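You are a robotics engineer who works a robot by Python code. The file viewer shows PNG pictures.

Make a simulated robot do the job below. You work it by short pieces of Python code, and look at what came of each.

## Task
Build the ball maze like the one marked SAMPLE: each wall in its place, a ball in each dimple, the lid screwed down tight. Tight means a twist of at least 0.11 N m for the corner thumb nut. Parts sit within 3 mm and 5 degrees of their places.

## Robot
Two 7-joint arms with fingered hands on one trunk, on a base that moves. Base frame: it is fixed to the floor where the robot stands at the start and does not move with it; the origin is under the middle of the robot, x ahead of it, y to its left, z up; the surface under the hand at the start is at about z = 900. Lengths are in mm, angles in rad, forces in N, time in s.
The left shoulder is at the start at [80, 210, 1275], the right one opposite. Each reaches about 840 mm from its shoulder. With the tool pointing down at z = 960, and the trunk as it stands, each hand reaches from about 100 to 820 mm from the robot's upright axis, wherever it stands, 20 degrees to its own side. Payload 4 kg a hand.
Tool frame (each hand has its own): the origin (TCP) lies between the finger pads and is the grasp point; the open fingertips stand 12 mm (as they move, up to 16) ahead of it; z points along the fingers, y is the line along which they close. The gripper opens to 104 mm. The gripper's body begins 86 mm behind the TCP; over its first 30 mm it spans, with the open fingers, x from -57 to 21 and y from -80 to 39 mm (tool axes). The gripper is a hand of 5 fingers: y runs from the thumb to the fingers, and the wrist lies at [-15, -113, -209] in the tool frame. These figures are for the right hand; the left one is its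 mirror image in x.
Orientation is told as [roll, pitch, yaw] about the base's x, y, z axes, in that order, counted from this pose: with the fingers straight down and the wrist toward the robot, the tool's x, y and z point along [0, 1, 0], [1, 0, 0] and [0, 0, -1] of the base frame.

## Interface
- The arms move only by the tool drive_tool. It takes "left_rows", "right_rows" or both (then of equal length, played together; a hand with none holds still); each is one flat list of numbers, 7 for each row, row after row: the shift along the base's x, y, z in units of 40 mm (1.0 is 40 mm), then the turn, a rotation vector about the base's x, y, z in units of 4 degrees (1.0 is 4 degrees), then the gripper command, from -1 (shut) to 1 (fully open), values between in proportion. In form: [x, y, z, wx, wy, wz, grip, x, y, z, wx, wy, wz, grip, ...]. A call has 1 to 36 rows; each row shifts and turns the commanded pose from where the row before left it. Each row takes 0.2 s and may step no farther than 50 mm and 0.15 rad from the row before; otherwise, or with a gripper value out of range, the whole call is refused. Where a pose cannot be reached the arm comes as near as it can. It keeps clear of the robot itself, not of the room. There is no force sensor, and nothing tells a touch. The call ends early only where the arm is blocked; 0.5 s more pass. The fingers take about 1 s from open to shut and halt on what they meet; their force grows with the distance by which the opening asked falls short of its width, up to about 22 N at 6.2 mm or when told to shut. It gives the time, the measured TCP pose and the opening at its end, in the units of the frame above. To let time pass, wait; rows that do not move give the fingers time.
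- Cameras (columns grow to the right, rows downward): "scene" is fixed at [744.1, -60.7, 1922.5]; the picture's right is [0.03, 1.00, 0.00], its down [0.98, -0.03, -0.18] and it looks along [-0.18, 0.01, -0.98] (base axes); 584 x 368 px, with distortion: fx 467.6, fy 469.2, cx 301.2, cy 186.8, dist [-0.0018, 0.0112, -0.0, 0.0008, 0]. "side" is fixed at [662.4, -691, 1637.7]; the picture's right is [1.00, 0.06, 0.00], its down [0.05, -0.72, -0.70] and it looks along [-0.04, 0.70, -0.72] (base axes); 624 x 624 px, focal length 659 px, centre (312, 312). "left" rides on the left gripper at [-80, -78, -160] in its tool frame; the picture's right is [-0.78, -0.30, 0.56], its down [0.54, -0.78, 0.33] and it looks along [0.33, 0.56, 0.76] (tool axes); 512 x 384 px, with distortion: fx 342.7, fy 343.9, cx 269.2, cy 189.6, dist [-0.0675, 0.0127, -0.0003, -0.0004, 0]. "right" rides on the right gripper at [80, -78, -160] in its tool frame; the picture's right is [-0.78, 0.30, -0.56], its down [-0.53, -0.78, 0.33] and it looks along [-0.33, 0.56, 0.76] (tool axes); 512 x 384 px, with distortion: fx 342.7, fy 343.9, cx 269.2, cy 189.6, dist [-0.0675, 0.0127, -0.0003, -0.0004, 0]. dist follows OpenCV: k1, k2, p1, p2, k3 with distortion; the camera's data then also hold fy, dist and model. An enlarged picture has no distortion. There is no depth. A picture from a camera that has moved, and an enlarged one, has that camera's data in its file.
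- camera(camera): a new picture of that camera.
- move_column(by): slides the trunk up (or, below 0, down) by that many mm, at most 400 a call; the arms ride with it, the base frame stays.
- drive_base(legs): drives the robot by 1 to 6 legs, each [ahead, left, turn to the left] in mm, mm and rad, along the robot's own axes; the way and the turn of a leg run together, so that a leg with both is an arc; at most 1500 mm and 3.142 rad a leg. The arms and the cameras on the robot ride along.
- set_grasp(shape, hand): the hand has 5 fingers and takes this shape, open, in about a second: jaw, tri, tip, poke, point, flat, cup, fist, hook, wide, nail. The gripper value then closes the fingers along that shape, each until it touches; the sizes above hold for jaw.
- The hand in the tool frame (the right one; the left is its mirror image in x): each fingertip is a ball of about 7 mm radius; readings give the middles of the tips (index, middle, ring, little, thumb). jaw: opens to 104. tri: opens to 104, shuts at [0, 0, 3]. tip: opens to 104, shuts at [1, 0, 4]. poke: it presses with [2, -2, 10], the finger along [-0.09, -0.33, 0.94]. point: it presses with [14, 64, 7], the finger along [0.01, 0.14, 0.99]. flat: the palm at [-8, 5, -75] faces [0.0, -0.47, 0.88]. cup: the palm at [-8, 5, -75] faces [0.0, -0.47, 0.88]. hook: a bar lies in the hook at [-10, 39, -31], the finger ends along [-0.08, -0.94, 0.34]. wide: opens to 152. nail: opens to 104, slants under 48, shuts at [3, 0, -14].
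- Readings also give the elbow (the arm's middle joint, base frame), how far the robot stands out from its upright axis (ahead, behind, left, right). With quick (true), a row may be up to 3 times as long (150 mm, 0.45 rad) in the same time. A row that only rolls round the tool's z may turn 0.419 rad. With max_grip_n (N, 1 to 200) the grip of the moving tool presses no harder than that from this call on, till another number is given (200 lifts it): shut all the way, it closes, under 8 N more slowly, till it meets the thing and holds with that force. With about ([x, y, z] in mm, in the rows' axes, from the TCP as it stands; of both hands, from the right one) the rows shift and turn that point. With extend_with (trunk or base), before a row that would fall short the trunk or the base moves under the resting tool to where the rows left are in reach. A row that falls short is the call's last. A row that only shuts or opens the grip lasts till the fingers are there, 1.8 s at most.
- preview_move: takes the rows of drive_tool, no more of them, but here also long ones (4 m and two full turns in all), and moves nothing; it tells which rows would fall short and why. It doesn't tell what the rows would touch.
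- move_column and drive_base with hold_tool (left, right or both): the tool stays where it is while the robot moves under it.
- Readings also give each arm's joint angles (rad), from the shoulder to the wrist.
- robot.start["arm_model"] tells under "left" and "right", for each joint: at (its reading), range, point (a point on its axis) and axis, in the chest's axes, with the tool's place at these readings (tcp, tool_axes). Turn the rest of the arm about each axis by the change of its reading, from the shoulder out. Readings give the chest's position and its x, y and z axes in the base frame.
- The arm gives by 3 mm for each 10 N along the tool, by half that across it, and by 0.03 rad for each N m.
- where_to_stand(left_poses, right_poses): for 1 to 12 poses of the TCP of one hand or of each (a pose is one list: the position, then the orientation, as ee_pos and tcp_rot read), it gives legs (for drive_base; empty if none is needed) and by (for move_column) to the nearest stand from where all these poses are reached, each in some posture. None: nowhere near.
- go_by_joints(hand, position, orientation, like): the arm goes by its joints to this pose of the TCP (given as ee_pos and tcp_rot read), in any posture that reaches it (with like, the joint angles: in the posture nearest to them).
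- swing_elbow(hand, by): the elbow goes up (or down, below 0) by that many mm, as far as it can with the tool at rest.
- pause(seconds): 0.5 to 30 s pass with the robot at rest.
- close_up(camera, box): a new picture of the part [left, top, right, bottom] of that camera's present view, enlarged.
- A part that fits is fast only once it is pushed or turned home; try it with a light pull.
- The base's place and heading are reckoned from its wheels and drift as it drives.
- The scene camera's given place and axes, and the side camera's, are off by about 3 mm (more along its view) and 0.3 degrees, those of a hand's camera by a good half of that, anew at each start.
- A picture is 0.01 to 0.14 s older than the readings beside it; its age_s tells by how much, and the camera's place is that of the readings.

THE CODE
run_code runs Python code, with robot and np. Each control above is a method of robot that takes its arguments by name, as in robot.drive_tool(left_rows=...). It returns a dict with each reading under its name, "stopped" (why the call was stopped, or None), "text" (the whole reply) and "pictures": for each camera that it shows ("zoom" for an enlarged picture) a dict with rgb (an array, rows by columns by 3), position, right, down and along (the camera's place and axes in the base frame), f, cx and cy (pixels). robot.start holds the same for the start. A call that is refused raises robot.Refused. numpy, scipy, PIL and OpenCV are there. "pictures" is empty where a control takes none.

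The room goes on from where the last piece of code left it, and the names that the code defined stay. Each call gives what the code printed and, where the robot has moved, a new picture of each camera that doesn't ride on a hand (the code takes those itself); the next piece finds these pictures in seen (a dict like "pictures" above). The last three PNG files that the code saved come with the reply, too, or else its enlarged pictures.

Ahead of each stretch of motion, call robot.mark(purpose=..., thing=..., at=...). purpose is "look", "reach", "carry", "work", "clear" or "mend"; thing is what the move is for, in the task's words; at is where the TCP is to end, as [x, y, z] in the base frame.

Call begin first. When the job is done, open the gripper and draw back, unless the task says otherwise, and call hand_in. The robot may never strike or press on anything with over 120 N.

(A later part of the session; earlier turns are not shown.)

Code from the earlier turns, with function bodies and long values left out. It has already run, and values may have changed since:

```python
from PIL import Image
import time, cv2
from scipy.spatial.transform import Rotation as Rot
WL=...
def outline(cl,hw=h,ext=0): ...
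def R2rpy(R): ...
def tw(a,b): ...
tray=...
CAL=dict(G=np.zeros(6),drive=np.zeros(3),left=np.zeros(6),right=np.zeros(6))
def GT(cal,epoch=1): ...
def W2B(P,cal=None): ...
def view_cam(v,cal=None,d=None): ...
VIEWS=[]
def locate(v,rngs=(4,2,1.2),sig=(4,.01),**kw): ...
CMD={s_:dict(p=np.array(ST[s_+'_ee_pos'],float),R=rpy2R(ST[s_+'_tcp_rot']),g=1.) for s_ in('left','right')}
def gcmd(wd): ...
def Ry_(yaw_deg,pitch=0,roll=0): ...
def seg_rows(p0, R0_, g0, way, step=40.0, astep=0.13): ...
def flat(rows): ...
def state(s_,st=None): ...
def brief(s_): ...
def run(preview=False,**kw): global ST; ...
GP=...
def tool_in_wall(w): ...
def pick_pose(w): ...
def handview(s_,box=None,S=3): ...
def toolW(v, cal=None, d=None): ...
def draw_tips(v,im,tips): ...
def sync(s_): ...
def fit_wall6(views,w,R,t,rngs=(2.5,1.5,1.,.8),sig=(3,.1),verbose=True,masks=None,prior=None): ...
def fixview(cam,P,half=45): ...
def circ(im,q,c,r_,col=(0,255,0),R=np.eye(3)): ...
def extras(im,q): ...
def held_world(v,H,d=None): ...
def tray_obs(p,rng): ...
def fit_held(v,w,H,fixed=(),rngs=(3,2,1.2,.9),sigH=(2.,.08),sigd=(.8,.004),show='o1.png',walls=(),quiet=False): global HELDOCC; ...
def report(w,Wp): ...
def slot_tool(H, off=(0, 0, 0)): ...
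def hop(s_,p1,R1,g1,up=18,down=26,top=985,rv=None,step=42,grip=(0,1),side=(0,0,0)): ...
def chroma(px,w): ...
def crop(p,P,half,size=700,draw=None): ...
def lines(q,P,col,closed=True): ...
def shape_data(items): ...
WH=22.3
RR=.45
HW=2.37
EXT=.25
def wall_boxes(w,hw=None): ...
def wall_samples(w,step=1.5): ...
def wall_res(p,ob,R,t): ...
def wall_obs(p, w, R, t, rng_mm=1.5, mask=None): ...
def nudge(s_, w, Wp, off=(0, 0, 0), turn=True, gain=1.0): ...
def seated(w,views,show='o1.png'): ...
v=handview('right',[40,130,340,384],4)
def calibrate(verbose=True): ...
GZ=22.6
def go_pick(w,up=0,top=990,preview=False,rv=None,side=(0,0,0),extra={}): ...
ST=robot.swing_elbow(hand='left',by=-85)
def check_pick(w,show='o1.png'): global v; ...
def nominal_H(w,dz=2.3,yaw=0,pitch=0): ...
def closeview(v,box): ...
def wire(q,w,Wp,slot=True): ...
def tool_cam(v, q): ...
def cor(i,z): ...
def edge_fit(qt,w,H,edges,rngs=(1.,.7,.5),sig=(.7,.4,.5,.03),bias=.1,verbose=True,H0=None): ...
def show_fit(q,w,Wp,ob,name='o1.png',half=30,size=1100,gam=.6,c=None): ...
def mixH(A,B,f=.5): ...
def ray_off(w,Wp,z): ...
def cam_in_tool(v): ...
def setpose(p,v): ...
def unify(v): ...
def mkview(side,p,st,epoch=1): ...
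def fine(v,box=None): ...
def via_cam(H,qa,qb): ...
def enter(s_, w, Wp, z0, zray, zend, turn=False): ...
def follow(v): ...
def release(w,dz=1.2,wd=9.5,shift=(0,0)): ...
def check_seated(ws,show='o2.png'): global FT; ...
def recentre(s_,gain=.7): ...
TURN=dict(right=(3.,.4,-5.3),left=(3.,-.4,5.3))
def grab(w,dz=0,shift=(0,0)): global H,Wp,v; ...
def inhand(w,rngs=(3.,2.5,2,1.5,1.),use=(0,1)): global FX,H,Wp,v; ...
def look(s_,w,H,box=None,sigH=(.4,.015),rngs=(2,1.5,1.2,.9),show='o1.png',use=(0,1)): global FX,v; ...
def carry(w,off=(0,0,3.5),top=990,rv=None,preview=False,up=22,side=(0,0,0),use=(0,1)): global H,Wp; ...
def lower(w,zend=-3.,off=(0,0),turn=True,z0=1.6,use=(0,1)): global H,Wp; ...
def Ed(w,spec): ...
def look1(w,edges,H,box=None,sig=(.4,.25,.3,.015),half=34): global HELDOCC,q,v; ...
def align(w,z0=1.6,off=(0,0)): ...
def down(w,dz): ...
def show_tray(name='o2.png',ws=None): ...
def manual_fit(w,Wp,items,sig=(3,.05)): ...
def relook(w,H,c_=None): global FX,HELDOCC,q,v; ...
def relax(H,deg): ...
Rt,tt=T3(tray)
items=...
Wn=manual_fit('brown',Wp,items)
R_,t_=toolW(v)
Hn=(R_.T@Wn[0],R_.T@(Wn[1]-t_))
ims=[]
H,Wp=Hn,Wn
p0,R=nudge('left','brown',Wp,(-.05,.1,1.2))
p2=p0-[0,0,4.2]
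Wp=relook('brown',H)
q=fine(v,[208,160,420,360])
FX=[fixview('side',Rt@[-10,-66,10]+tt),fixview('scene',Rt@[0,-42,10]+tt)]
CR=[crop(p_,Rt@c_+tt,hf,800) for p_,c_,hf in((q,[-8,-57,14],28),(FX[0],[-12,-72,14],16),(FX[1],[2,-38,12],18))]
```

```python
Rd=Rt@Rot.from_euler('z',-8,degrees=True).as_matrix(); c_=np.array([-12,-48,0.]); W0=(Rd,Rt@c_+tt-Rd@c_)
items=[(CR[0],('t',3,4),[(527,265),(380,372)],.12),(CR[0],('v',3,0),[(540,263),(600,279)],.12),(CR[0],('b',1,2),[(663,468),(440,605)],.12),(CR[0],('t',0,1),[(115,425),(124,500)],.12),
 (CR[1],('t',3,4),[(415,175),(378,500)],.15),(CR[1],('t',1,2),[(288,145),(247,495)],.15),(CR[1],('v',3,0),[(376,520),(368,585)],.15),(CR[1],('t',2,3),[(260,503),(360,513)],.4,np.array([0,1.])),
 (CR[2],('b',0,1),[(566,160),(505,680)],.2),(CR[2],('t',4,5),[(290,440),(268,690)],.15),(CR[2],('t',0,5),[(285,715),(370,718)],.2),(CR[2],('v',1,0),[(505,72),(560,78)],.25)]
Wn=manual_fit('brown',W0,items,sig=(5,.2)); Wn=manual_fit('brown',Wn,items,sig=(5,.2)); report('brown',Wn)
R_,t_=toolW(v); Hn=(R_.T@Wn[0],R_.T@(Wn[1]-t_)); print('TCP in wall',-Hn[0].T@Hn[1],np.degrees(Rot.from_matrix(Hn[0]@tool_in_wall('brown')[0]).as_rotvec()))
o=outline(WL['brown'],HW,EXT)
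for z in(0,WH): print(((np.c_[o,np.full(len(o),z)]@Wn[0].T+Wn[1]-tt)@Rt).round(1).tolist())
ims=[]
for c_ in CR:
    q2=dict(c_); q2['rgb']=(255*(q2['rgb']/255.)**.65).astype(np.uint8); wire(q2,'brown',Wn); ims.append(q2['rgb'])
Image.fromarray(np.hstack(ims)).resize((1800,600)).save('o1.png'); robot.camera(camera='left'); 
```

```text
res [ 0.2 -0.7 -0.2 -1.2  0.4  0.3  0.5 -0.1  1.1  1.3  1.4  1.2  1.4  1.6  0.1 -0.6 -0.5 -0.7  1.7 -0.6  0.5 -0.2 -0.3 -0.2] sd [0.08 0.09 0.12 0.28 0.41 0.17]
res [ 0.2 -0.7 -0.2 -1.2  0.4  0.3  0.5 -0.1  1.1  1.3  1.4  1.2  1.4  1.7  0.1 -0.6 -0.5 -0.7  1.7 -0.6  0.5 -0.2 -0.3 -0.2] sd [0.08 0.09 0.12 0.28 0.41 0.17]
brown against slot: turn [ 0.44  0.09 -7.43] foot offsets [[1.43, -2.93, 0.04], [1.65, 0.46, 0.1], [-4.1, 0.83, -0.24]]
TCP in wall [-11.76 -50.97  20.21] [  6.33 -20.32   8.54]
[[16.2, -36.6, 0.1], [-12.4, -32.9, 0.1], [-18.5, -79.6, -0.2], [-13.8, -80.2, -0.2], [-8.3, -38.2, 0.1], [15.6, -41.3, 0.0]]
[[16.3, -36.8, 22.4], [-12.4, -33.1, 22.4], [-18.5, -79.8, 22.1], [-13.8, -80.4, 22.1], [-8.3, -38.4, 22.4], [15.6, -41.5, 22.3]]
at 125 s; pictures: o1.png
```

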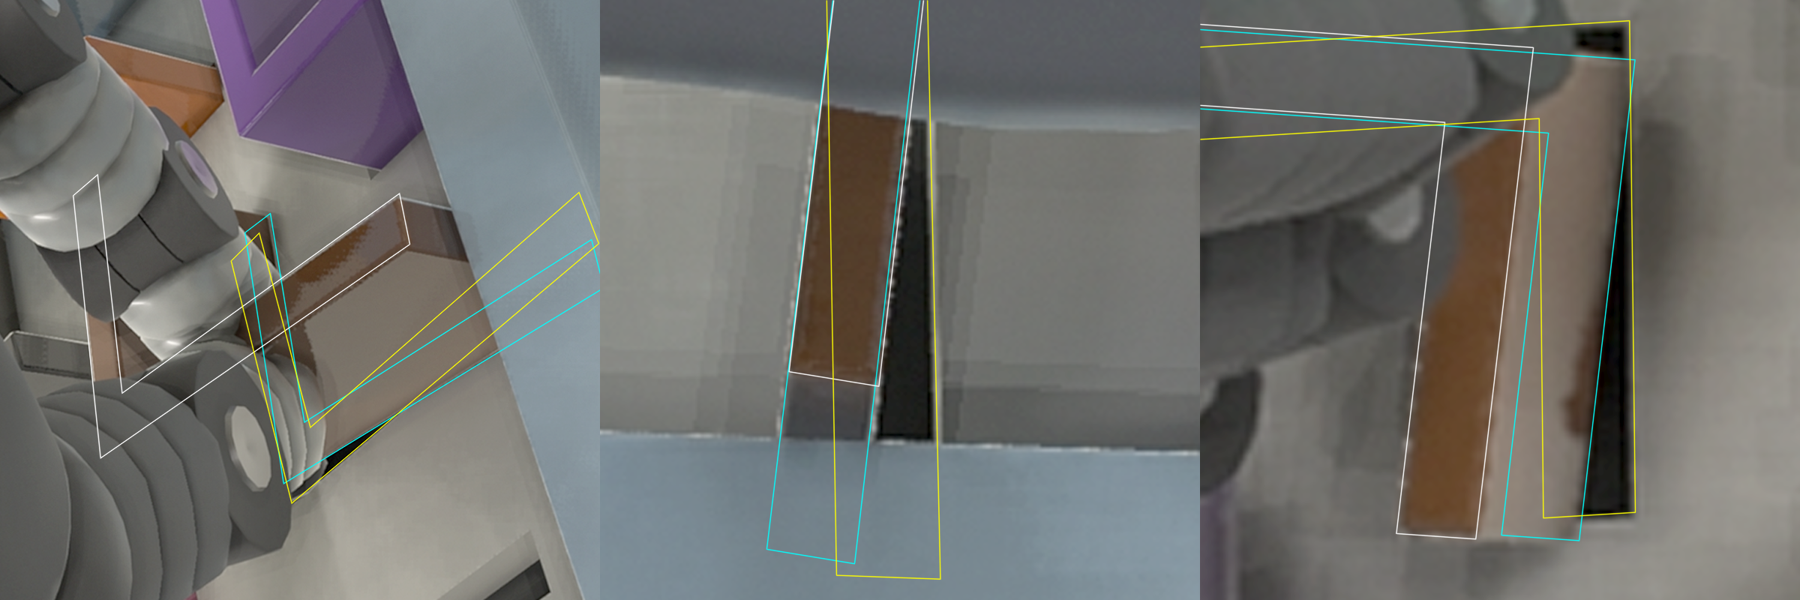

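```python
import inspect
print(WL); print(GP); print(TURN); print(CMD); print({k:ST[k] for k in ST if k not in('pictures','text')})
print(Wn,Hn); report('brown',Wn)
cW=Wn[0]@np.r_[np.mean(WL['brown'],0),10]+Wn[1]
FX=[fixview('side',cW),fixview('scene',cW)]
ims=[]
for p_ in [view_cam(v,d=v['d'])]+FX:
    q2=crop(p_,cW,45,600); q2['rgb']=(255*(q2['rgb']/255.)**.7).astype(np.uint8); wire(q2,'brown',Wn); ims.append(q2['rgb'])
Image.fromarray(np.hstack(ims)).save('o1.png')
```

```text
{'teal': [(56.5, 60), (36, 60), (36, 36), (9.75, 36)], 'black': [(56.5, 12), (12, 12), (12, -14.25)], 'orange': [(56.5, -12), (36, -12), (36, -38.25)], 'purple': [(38.25, -60), (12, -60), (12, -80.5)], 'brown': [(14.25, -36), (-12, -36), (-12, -80.5)], 'yellow': [(-12, 80.5), (-12, 60), (14.25, 60)], 'blue': [(-12, 9.75), (-12, 36), (-32.5, 36)], 'red': [(-36, 33.75), (-36, 60), (-56.5, 60)], 'pink': [(-9.75, -12), (-36, -12), (-36, 12), (-56.5, 12)], 'green': [(-36, -62.25), (-36, -36), (-56.5, -36)]}
{'orange': ('right', (36, -25), 0), 'black': ('right', (27, 12), 90), 'teal': ('right', (36, 48), 0), 'pink': ('right', (-47.6, 12), 90), 'red': ('right', (-47.6, 60), 90), 'blue': ('left', (-12, 23), 0), 'purple': ('left', (12, -71.3), 0), 'brown': ('left', (-12, -48.5), 0), 'yellow': ('left', (-12, 71), 0), 'green': ('left', (-47.6, -36), -90)}
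{'right': (3.0, 0.4, -5.3), 'left': (3.2, -1, 6.5)}
{'left': {'p': array([ 699.55, -343.66,  931.78]), 'R': array([[-0.07,  0.99,  0.11],
       [ 0.94,  0.02,  0.35],
       [ 0.35,  0.13, -0.93]]), 'g': -1}, 'right': {'p': array([ 510., -500., 1010.]), 'R': array([[-0.34,  0.94, -0.  ],
       [ 0.94,  0.34,  0.  ],
       [-0.  ,  0.  , -1.  ]]), 'g': np.float64(-0.6153846153846154)}}
{'stopped': None, 'time': 125.4, 'left_ee_pos': [699.0, -343.5, 933.7], 'left_tcp_rot': [0.354, -0.133, 0.023], 'left_grip_width': 1.1, 'left_shape': 'tip', 'left_fingertips': [[-2.6, 3.1, 3.3], [8.3, -2.4, -59.4], [25.1, -4.6, -64.7], [37.2, -7.1, -70.5], [0.5, -5.4, 1.7]], 'left_joint angles': [-0.836, 1.072, -0.389, 0.478, -0.506, -1.417, 1.03], 'left_elbow': [404.0, -146.9, 1115.7], 'right_ee_pos': [509.5, -503.9, 1009.3], 'right_tcp_rot': [0.001, -0.001, 0.349], 'right_grip_width': 21.8, 'right_shape': 'tip', 'right_fingertips': [[0.4, 17.1, 3.9], [-9.6, -2.8, -46.4], [-25.3, -6.5, -56.1], [-35.5, -7.9, -61.9], [0.1, -17.9, 2.4]], 'right_joint angles': [1.07, 0.291, -0.337, 2.142, 0.716, -1.955, -0.644], 'right_elbow': [255.6, -447.1, 980.7], "left joints allow a turn about the tool's z of": [1.745, -0.175], 'trunk travel left (down, up)': [-650.0, 190.0], 'robot x, y, heading': [148.4, -170.7, 0.0], 'stands out': [583.0, 270.0, 299.0, 434.0], 'chest position': [150.7, -174.3, 1275.2], 'chest axes': [[1.0, -0.0008, -0.0016], [0.0008, 1.0, 0.0014], [0.0016, -0.0014, 1.0]]}
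(array([[ 0.99,  0.1 ,  0.  ],
       [-0.1 ,  0.99, -0.01],
       [-0.  ,  0.01,  1.  ]]), array([ 718.07, -294.87,  912.51])) (array([[-0.16,  0.93,  0.34],
       [ 0.98,  0.13,  0.13],
       [ 0.08,  0.35, -0.93]]), array([38.5 , 15.27, 37.8 ]))
brown against slot: turn [ 0.44  0.09 -7.43] foot offsets [[1.43, -2.93, 0.04], [1.65, 0.46, 0.1], [-4.1, 0.83, -0.24]]
at 125 s; pictures: o1.png
```

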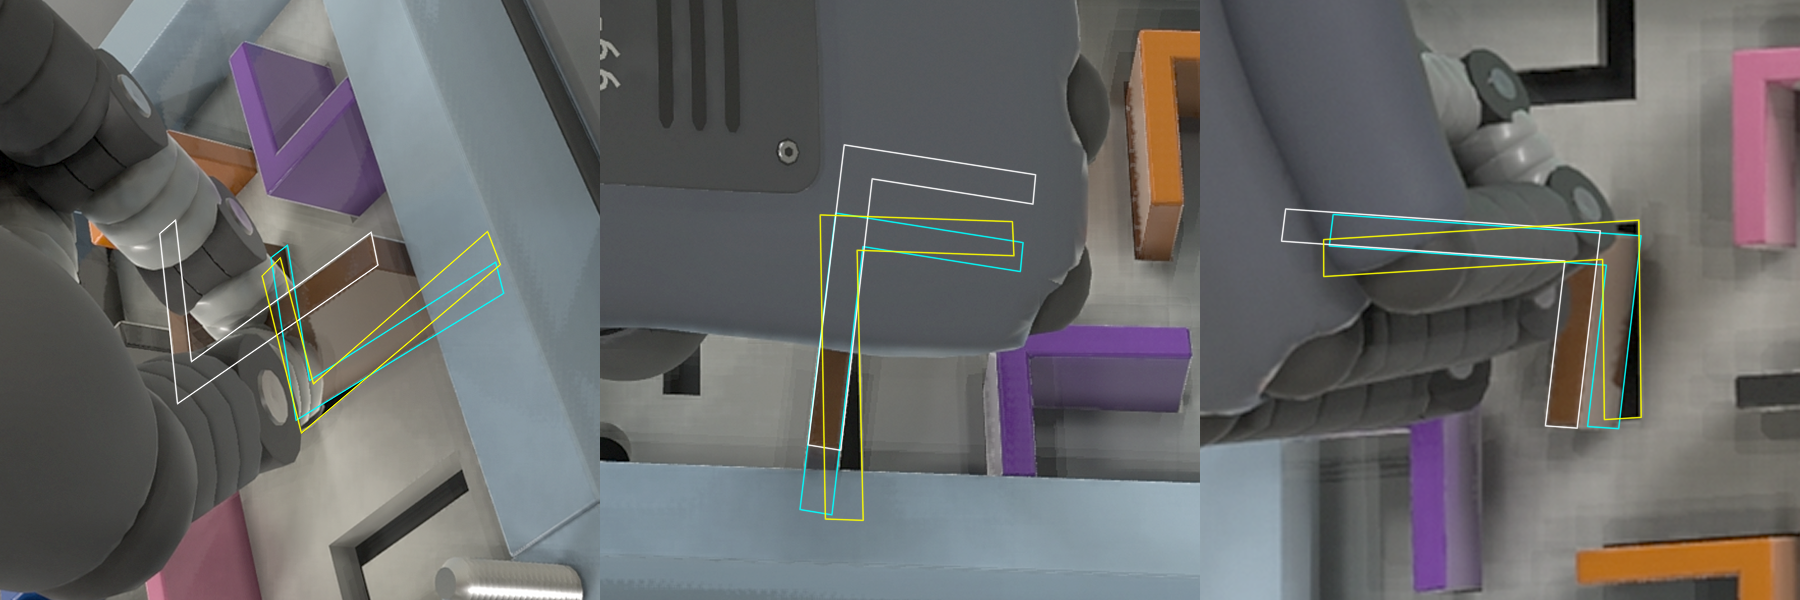

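```python
w='brown'
GP['brown']=('left',(-12,-50.),0)
Rg,_=GT(CAL)
c=CMD['left']; p0,Rc=c['p'].copy(),c['R'].copy()
pt=W2B(np.r_[tw(-12,-50.),tray[3]+GZ]); Rtg=Rg.T@Ry_(np.degrees(tray[2])+5.5)
print(p0,pt,np.degrees(R2rpy(Rtg)))
way=[(p0+[0,0,1.5],Rc,-1,1),(p0+[0,0,1.5],Rc,gcmd(15),1),(p0+[0,0,1.8],Rc,gcmd(15),1),(pt,Rtg,gcmd(15),5),(pt,Rtg,gcmd(15),1)]
run(left=way,preview=True)
```

```text
[ 699.55 -343.66  931.78] [ 699.17 -344.02  935.63] [0.05 0.04 7.01]
9 rows: every row is in reach
left fingertips at the last pose, as now bent (base frame): [[701.0, -346.0, 933.0], [695.0, -335.0, 995.0], [690.0, -320.0, 1001.0], [687.0, -308.0, 1006.0], [693.0, -345.0, 934.0]]
at 125 s; pictures: scene, side
```

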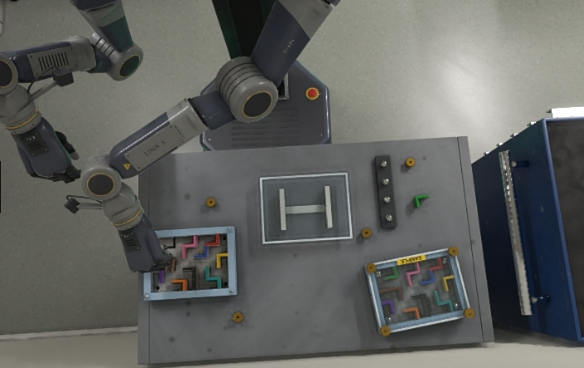

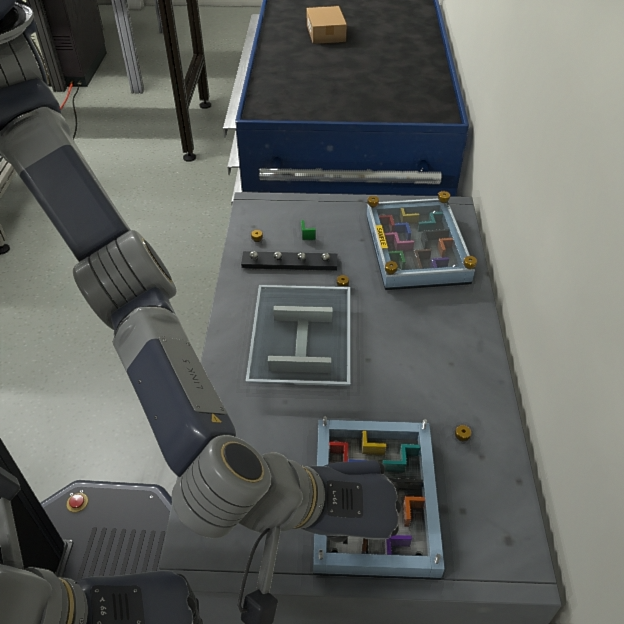

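```python
robot.mark(purpose='mend',thing='brown wall',at=pt.round(1).tolist())
run(left=way)
print(ST['left_fingertips'],ST['left_ee_pos'],ST['left_tcp_rot'])
v=handview('left',[195,130,495,384],4)
HELDOCC={w:Wn}; locate(v,rngs=(2.5,1.2,.8),sig=(1,.004),walls=[]); HELDOCC={}; follow(v)
FX=[fixview('side',cW),fixview('scene',cW)]
ims=[]
for p_ in [view_cam(v,d=v['d'])]+FX:
    q2=crop(p_,cW,45,600); q2['rgb']=(255*(q2['rgb']/255.)**.7).astype(np.uint8); wire(q2,'brown',Wn); ims.append(q2['rgb'])
Image.fromarray(np.hstack(ims)).save('o1.png')
```

```text
left t 129.1 pos [ 697.3 -344.5  935.5] rot [-0.17 -0.17  6.93] err [-1.87 -0.48 -0.13] [-0.2  -0.23 -0.08] w 15.1 tips [-0.8, 15.3, 4.6] [0.3, -14.7, 3.1] elbow [402.8, -107.1, 1076.2] q [-0.72  0.92 -0.25  0.84 -0.35 -1.39  1.03] chest [151.5, -174.7, 1275.4]  
[[-0.8, 15.3, 4.6], [8.2, -3.0, -47.2], [25.7, -7.0, -54.9], [37.4, -7.7, -62.0], [0.3, -14.7, 3.1]] [697.3, -344.5, 935.5] [-0.003, -0.003, 0.121]
left d [0.17 0.04 0.21] [ 0.06 -0.02 -0.  ] sd 0.04 {'tray': 66} out 0
true minus command [-1.3  -0.6   0.22] [-0.18 -0.22 -0.07]
at 129 s; pictures: scene, side, o1.png
```

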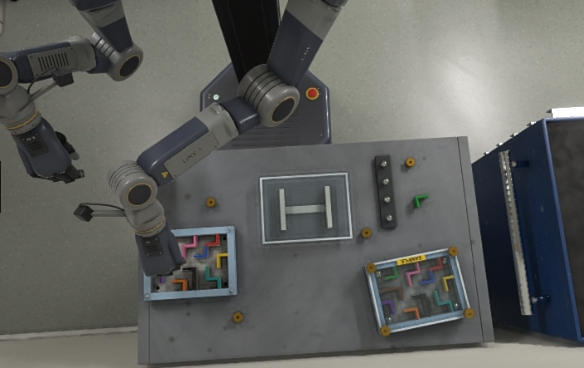

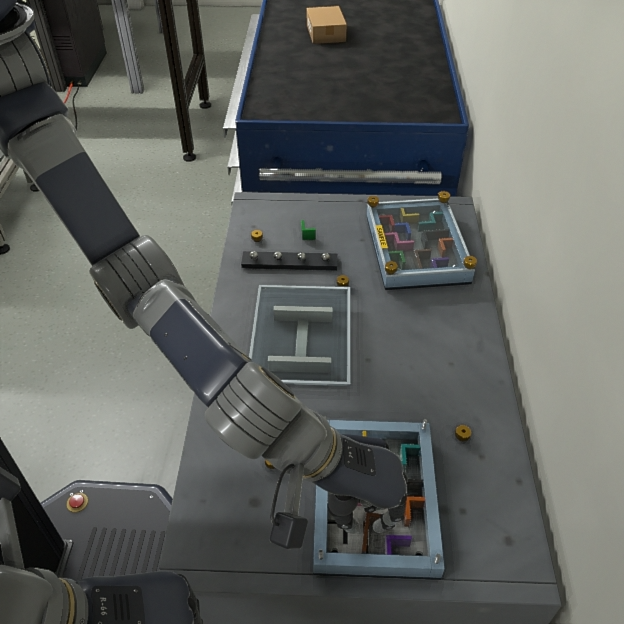

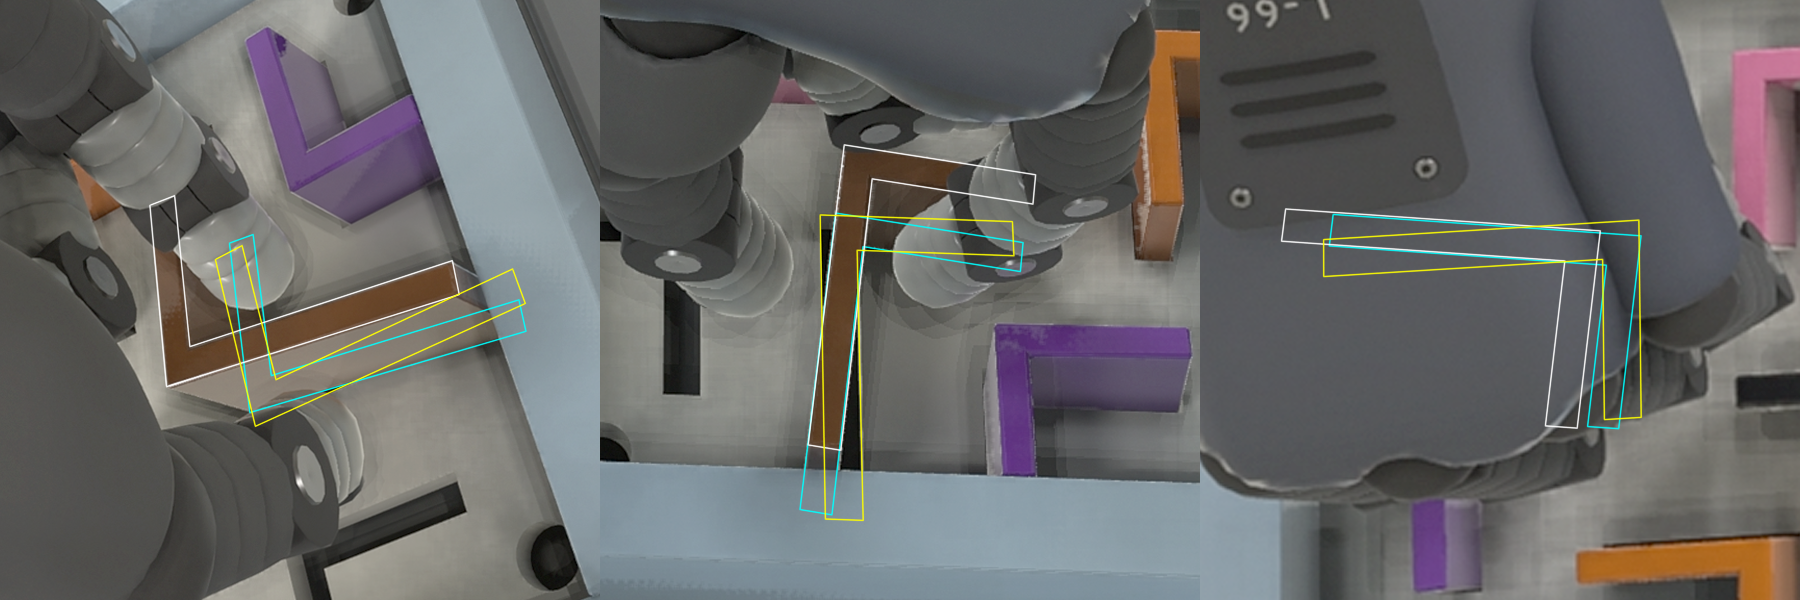

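```python
s_='left'; recentre(s_); c=CMD[s_]; p,R=c['p'].copy(),c['R'].copy()
robot.mark(purpose='mend',thing='brown wall',at=p.round(1).tolist())
run(left=[(p,R,gcmd(12),1),(p,R,-1,1),(p,R,-1,1)],max_grip_n=9)
Rt_,tt_=tool_in_wall(w); H=(Rt_.T,-Rt_.T@tt_+[0,0,-1.]); Rd=Rot.from_rotvec(np.radians((2.,0,5.))).as_matrix(); H=(Rd@H[0],Rd@(H[1]-[0,0,4])+[0,0,4])
H,Wp=look('left',w,H,sigH=(1.5,.06),rngs=(3.,2.5,2,1.5,1.),use=(0,))
print('TCP in wall',-H[0].T@H[1],'wall turned in hand',np.degrees(Rot.from_matrix(H[0]@tool_in_wall(w)[0]).as_rotvec()))
ims=[]
for p_ in [view_cam(v,d=v['d'])]+FX:
    q2=crop(p_,cW,40,800); q2['rgb']=(255*(q2['rgb']/255.)**.7).astype(np.uint8); wire(q2,'brown',Wp); ims.append(q2['rgb'])
Image.fromarray(np.hstack(ims)).save('o2.png')
```

```text
left t 130.6 pos [ 697.3 -344.5  935.3] rot [-0.17 -0.17  6.93] err [-0.96 -0.06 -0.48] [-0.07 -0.08 -0.02] w 0.1 tips [-1.0, 7.4, 4.7] [-0.2, -8.0, 3.2] elbow [402.8, -107.1, 1076.2] q [-0.72  0.92 -0.25  0.84 -0.35 -1.39  1.03] chest [151.5, -174.7, 1275.4]  
view d [0.18 0.06 0.16] [ 0.1  -0.03  0.01] n world 67 rms 0.04 | in hand moved [1.83 0.55 2.17] [-1.82 -1.99  2.49] n 30 [37] rms [0.16 0.28] foot sd [0.28 0.3  0.48]
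brown against slot: turn [-2.   -0.22 -2.09] foot offsets [[-0.36, -0.25, -1.56], [-0.35, 0.71, -1.68], [-1.97, 0.77, -0.12]]
true minus command [-0.39 -0.13 -0.17] [-0.01 -0.07 -0.01]
TCP in wall [-12.31 -52.09  23.71] wall turned in hand [ 0.09 -1.87  7.52]
at 131 s; pictures: scene, side, o1.png, o2.png
```

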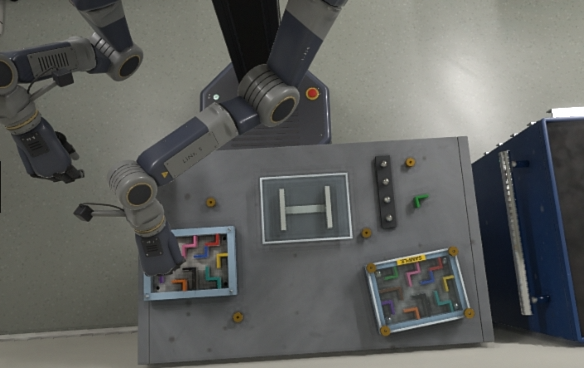

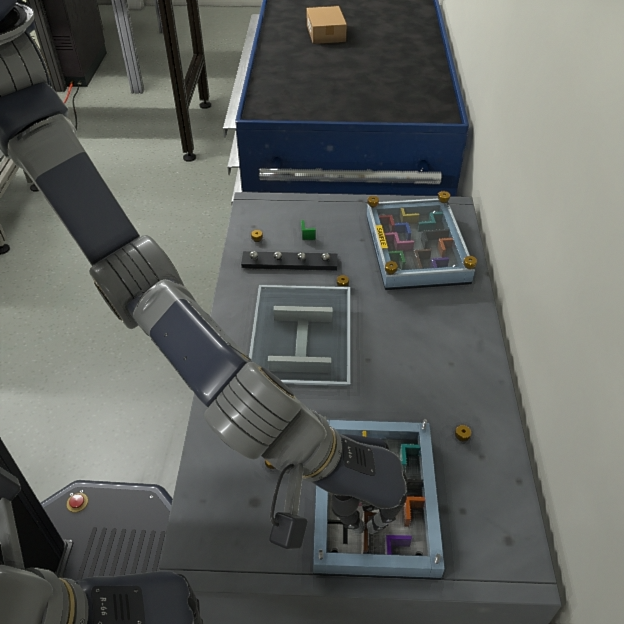

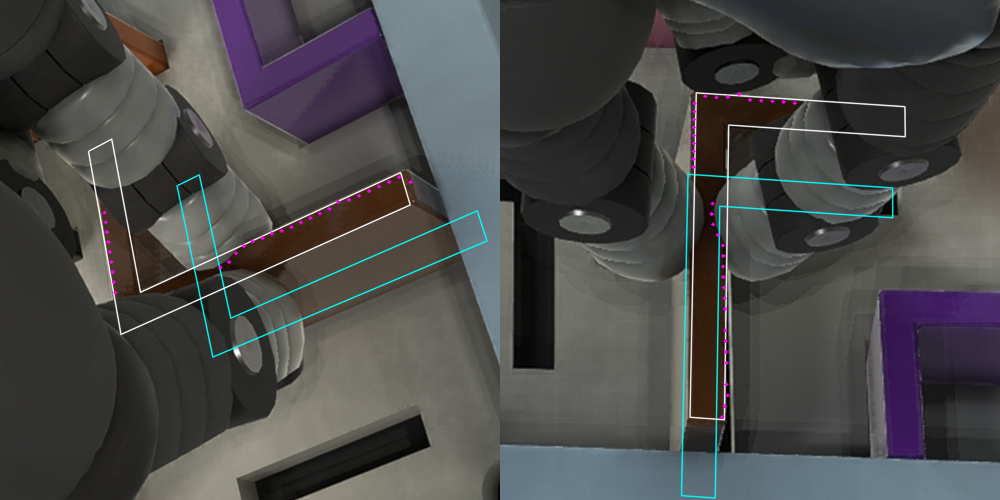

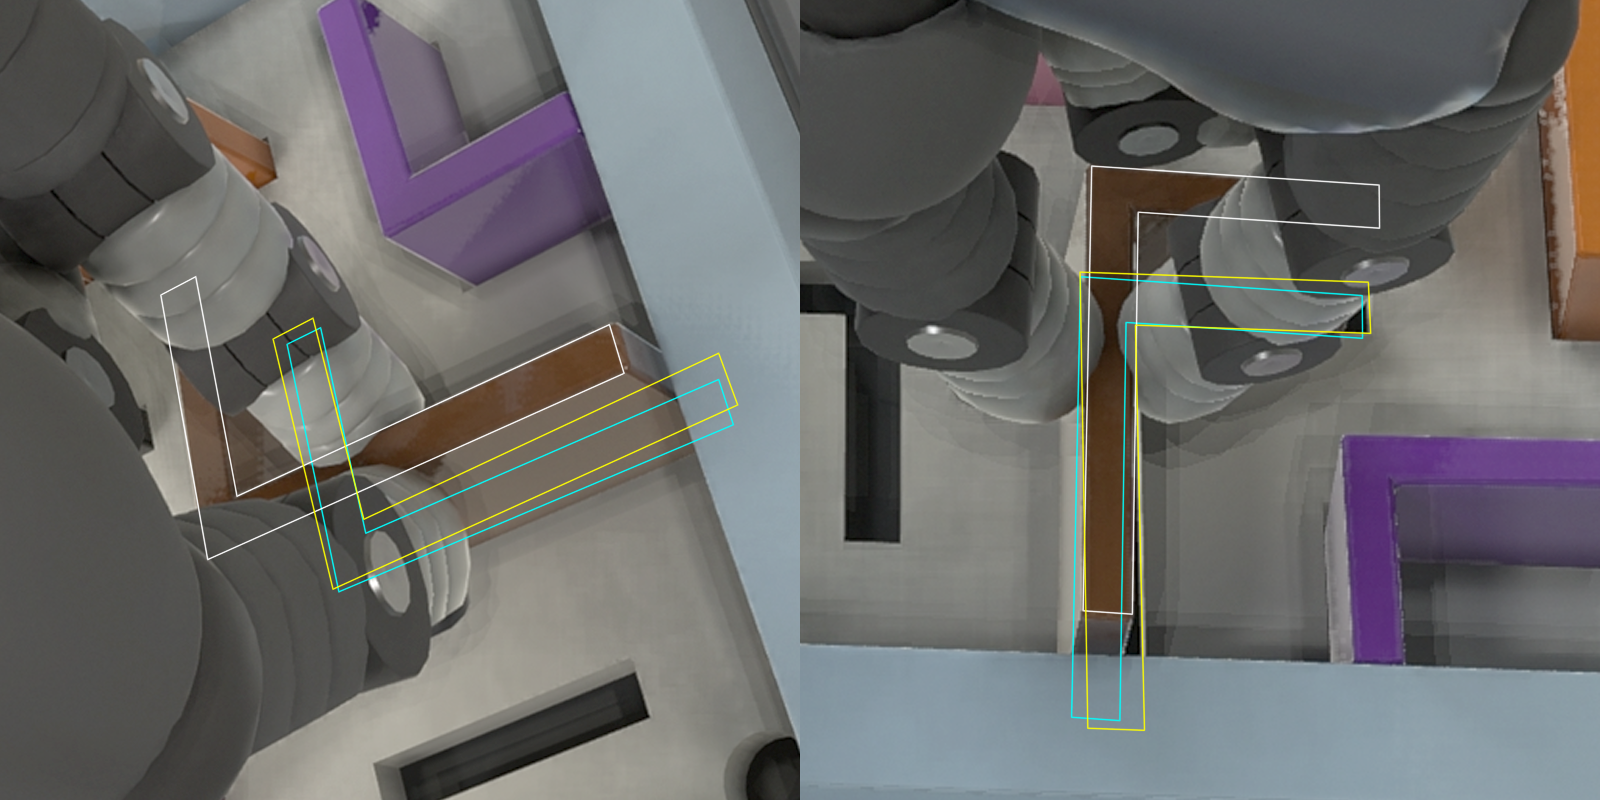

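```python
qh=crop(fine(v,[208,200,388,360]),Wp[0]@np.r_[-12,-58,12]+Wp[1],30,900); qs=crop(FX[0],Wp[0]@np.r_[-6,-58,14]+Wp[1],30,900)
ims=[]
for q_ in (qh,qs):
    im=(255*(q_['rgb']/255.)**.65).astype(np.uint8).copy()
    for x_ in range(0,900,100):
        cv2.putText(im,str(x_),(x_,12),0,.4,(255,255,0)); cv2.putText(im,str(x_),(0,x_+4),0,.4,(255,255,0))
        for y_ in range(0,900,100): cv2.drawMarker(im,(x_,y_),(255,255,0),cv2.MARKER_CROSS,7)
    ims.append(im)
Image.fromarray(np.hstack(ims)).save('o1.png'); print(outline(WL[w],HW,EXT),RR,HW,EXT,WH)
```

```text
[[ 14.5  -33.63]
 [-14.37 -33.63]
 [-14.37 -80.75]
 [ -9.63 -80.75]
 [ -9.63 -38.37]
 [ 14.5  -38.37]] 0.45 2.37 0.25 22.3
at 131 s; pictures: o1.png
```

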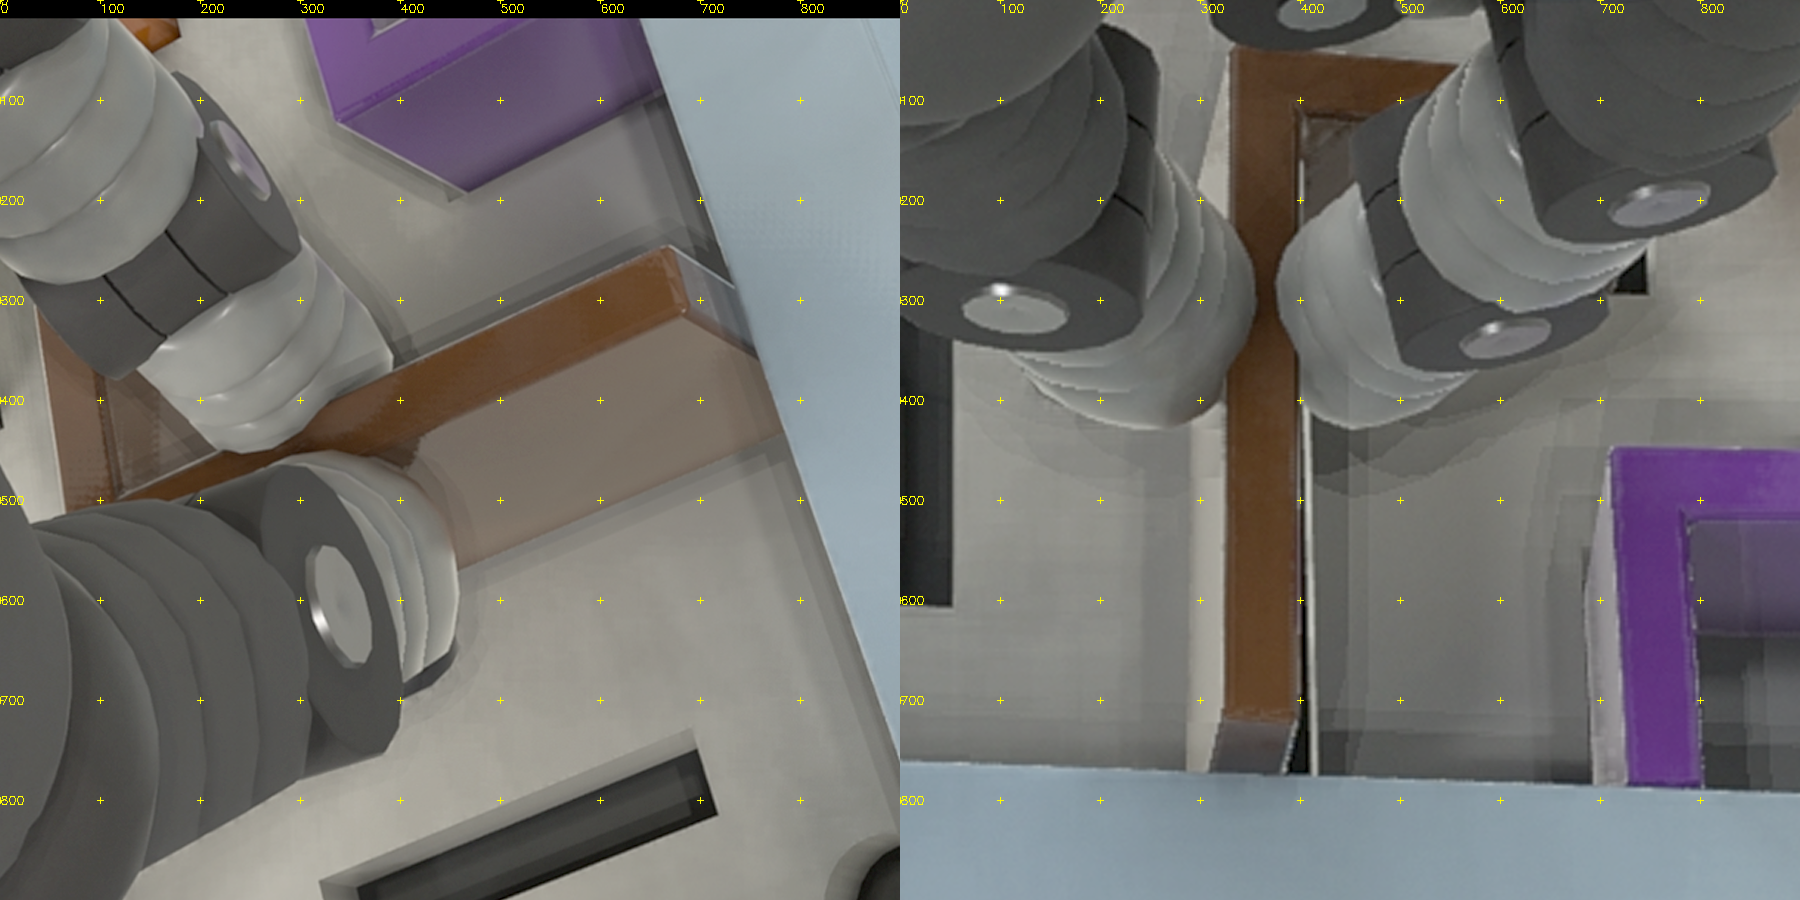

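```python
items=[(qh,('t',3,4),[(400,367),(500,321),(600,275),(660,247)],.12),
(qh,('b',1,2),[(470,567),(600,511),(700,468),(770,438)],.12),
(qh,('v',3,3),[(680,253),(728,286)],.15),
(qh,('t',0,1),[(36,315),(50,410),(64,505)],.15),
(qs,('t',1,2),[(329,100),(328,180),(326,450),(324,600),(323,700)],.2),
(qs,('t',3,4),[(399,450),(397,600),(397,700)],.25,np.array([1.,0])),
(qs,('t',0,1),[(340,46),(450,55),(550,64)],.2)]
Wm=manual_fit(w,Wp,items); report(w,Wm)
ims=[]
for q_ in (qh,qs):
    q2=dict(q_); q2['rgb']=(255*(q_['rgb']/255.)**.65).astype(np.uint8).copy(); wire(q2,w,Wm); ims.append(q2['rgb'])
Image.fromarray(np.hstack(ims)).save('o1.png')
Rv,tv=toolW(v); Hm=(Rv.T@Wm[0],Rv.T@(Wm[1]-tv)); print('TCP in wall',-Hm[0].T@Hm[1],'wall turned in hand',np.degrees(Rot.from_matrix(Hm[0]@tool_in_wall(w)[0]).as_rotvec()))
_=robot.camera(camera='left')
```

```text
res [ 0.8  0.3 -0.2 -0.3 -0.3 -0.1  0.   0.1  0.6 -1.1 -0.6 -0.5 -0.5 -0.8 -0.9 -0.7 -0.9 -0.9  3.4  3.1  3.2  0.4  0.6  0.6] sd [0.13 0.21 0.36 0.52 0.26 0.29]
brown against slot: turn [-1.84  3.17 -1.59] foot offsets [[-3.1, -1.32, -0.28], [-3.05, -0.57, 1.16], [-4.25, -0.53, 2.62]]
TCP in wall [-11.04 -50.6   21.04] wall turned in hand [ 3.47 -1.54  7.02]
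at 131 s; pictures: o1.png
```

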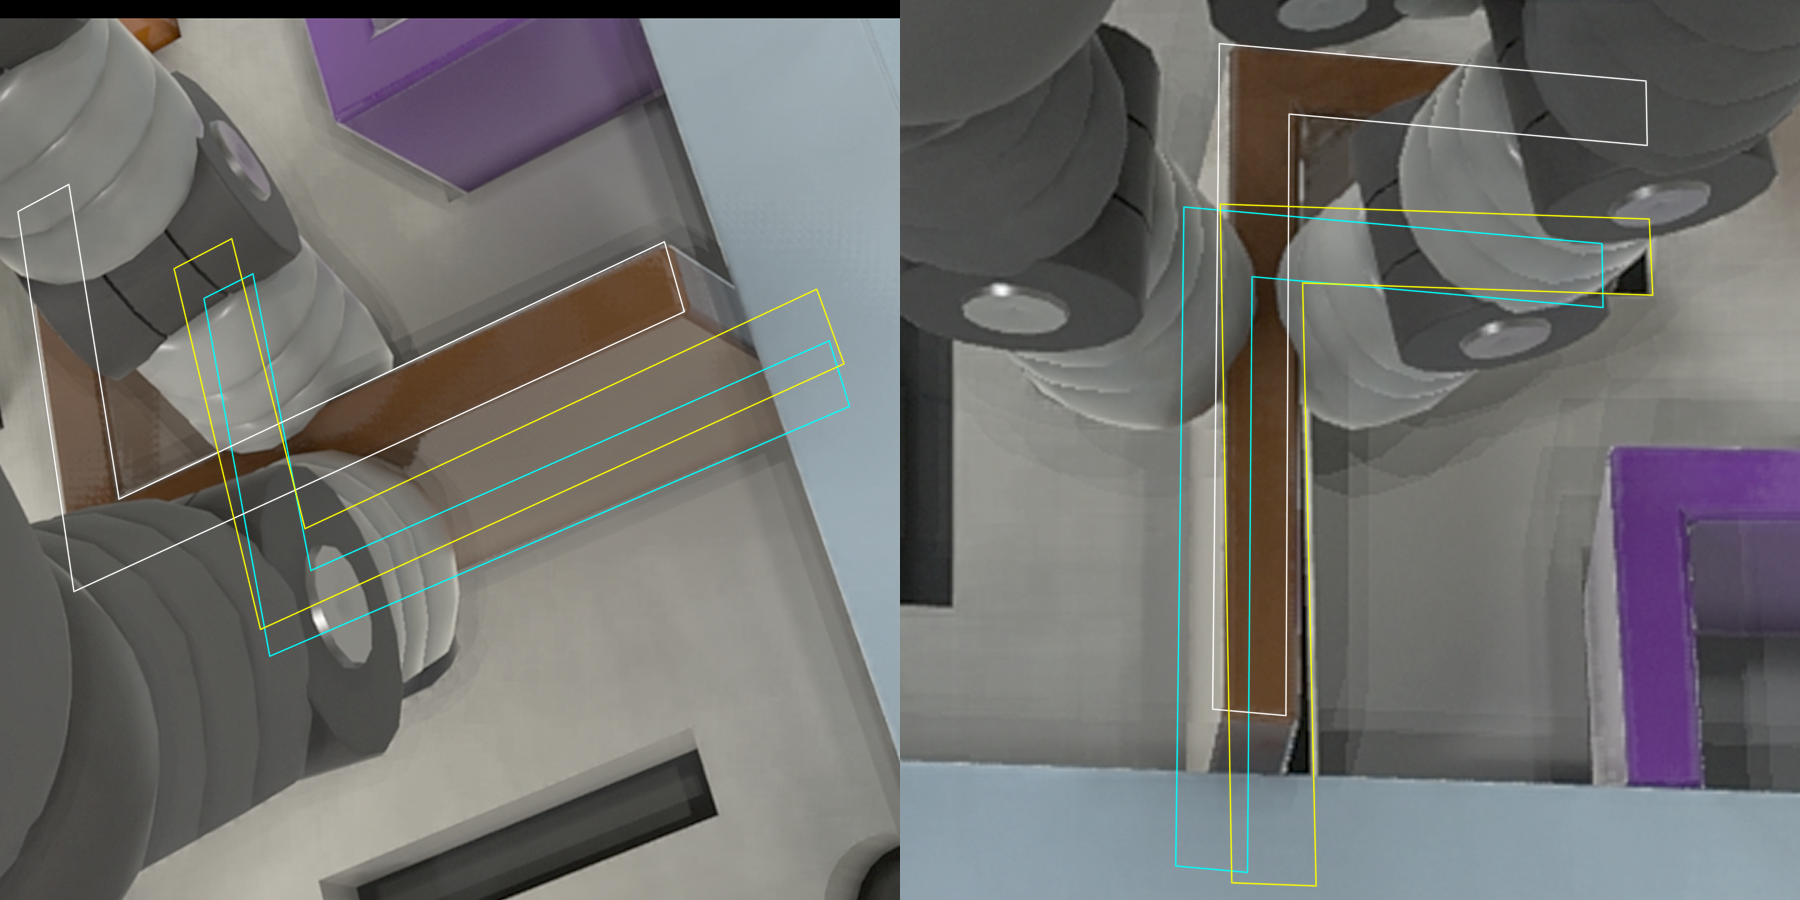

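```python
items[4]=(qs,('t',1,2),[(329,100),(328,180),(326,450),(324,600),(323,700)],.2,np.array([-1.,0]))
Wm=manual_fit(w,Wp,items); report(w,Wm)
ims=[]
for q_ in (qh,qs):
    q2=dict(q_); q2['rgb']=(255*(q_['rgb']/255.)**.65).astype(np.uint8).copy(); wire(q2,w,Wm); ims.append(q2['rgb'])
Image.fromarray(np.hstack(ims)).save('o1.png')
Rv,tv=toolW(v); Hm=(Rv.T@Wm[0],Rv.T@(Wm[1]-tv)); print('TCP in wall',-Hm[0].T@Hm[1],'wall turned in hand',np.degrees(Rot.from_matrix(Hm[0]@tool_in_wall(w)[0]).as_rotvec()))
_=robot.camera(camera='left')
```

```text
res [ 0.1 -0.  -0.1  0.1  0.4  0.1 -0.1 -0.2  0.4 -0.2  0.  -0.  -0.1 -0.2 -0.1 -0.1  0.2  0.3  0.2 -0.1 -0.  -0.1  0.2  0.2] sd [0.09 0.15 0.25 0.44 0.24 0.21]
brown against slot: turn [-0.67  3.75 -1.44] foot offsets [[-2.5, -0.12, -1.76], [-2.44, 0.55, -0.04], [-3.54, 0.57, 0.51]]
TCP in wall [-11.97 -51.32  22.48] wall turned in hand [ 4.   -0.35  6.86]
at 131 s; pictures: o1.png
```

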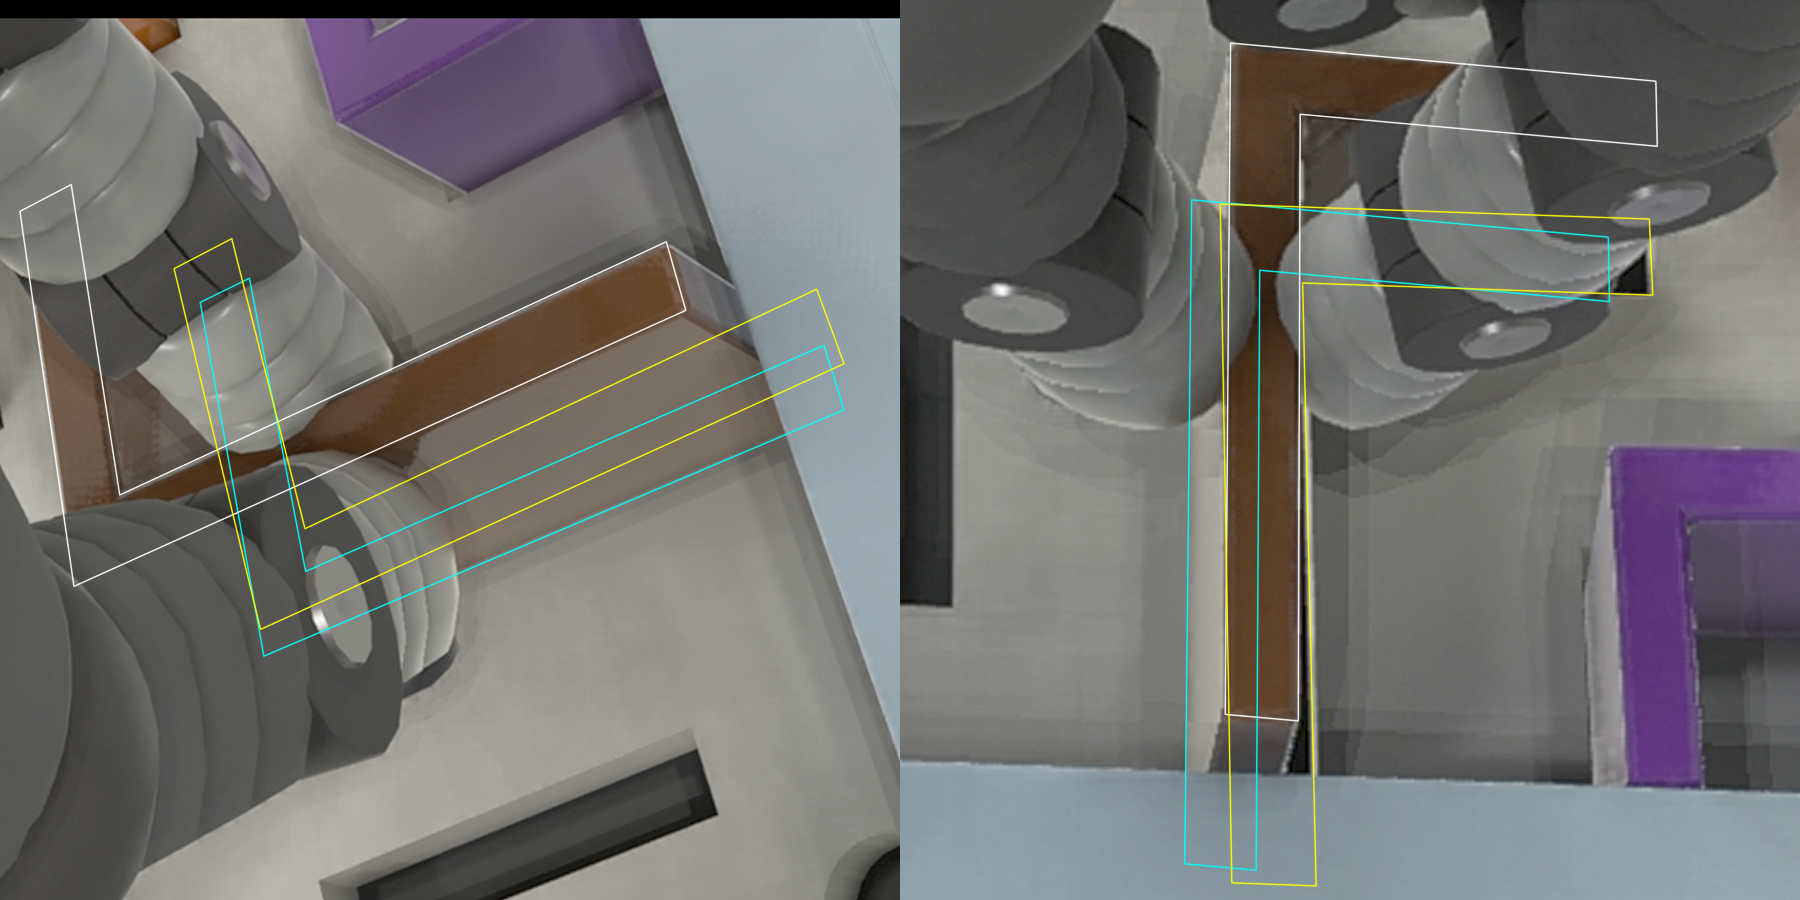

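```python
H,Wp=Hm,Wm
p0,R=nudge('left',w,Wp,(0,0,1.8)); c=CMD['left']; print(c['p'],p0,np.degrees(R2rpy(R)))
robot.mark(purpose='mend',thing='brown wall',at=p0.round(1).tolist())
VIEWS.append(v); v['used']=True
run(left=[(p0,R,-1,3),(p0,R,-1,2)])
Wp=relook(w,H)
qh=crop(fine(v,[208,200,388,360]),Wp[0]@np.r_[-12,-58,12]+Wp[1],30,900); qs=crop(FX[0],Wp[0]@np.r_[-6,-58,14]+Wp[1],30,900)
def grid2(qs_,w=None,Wp=None,name='o1.png',gam=.65):
    ims=[]
    for q_ in qs_:
        q2=dict(q_); im=(255*(q_['rgb']/255.)**gam).astype(np.uint8).copy(); n=len(im)
        for x_ in range(0,n,100):
            cv2.putText(im,str(x_),(x_,12),0,.4,(255,255,0)); cv2.putText(im,str(x_),(0,x_+4),0,.4,(255,255,0))
            for y_ in range(0,n,100): cv2.drawMarker(im,(x_,y_),(255,255,0),cv2.MARKER_CROSS,7)
        q2['rgb']=im
        if w: wire(q2,w,Wp)
        ims.append(q2['rgb'])
    Image.fromarray(np.hstack(ims)).save(name)
grid2([qh,qs],name='o2.png'); grid2([qh,qs],w,Wp,name='o1.png')
```

```text
[ 698.26 -344.44  935.78] [ 699.62 -345.2   937.49] [ 0.17 -3.9   8.38]
left t 131.8 pos [ 698.3 -346.5  937.7] rot [ 0.11 -3.78  8.37] err [-1.32 -1.3   0.21] [-0.08  0.11 -0.02] w 0.1 tips [-1.0, 7.4, 4.7] [-0.2, -8.0, 3.2] elbow [398.0, -105.0, 1071.8] q [-0.73  0.9  -0.27  0.85 -0.41 -1.39  1.1 ] chest [151.5, -174.6, 1275.4]  
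left d [0.17 0.49 0.  ] [0.03 0.08 0.05] sd 0.06 {'tray': 70} out 0
brown against slot: turn [-0.07  0.26  0.03] foot offsets [[-0.18, 0.46, 1.7], [-0.18, 0.45, 1.81], [-0.15, 0.45, 1.87]]
true minus command [-0.47  0.34 -0.14] [-0.08  0.19  0.02]
at 132 s; pictures: scene, side, o2.png, o1.png
```

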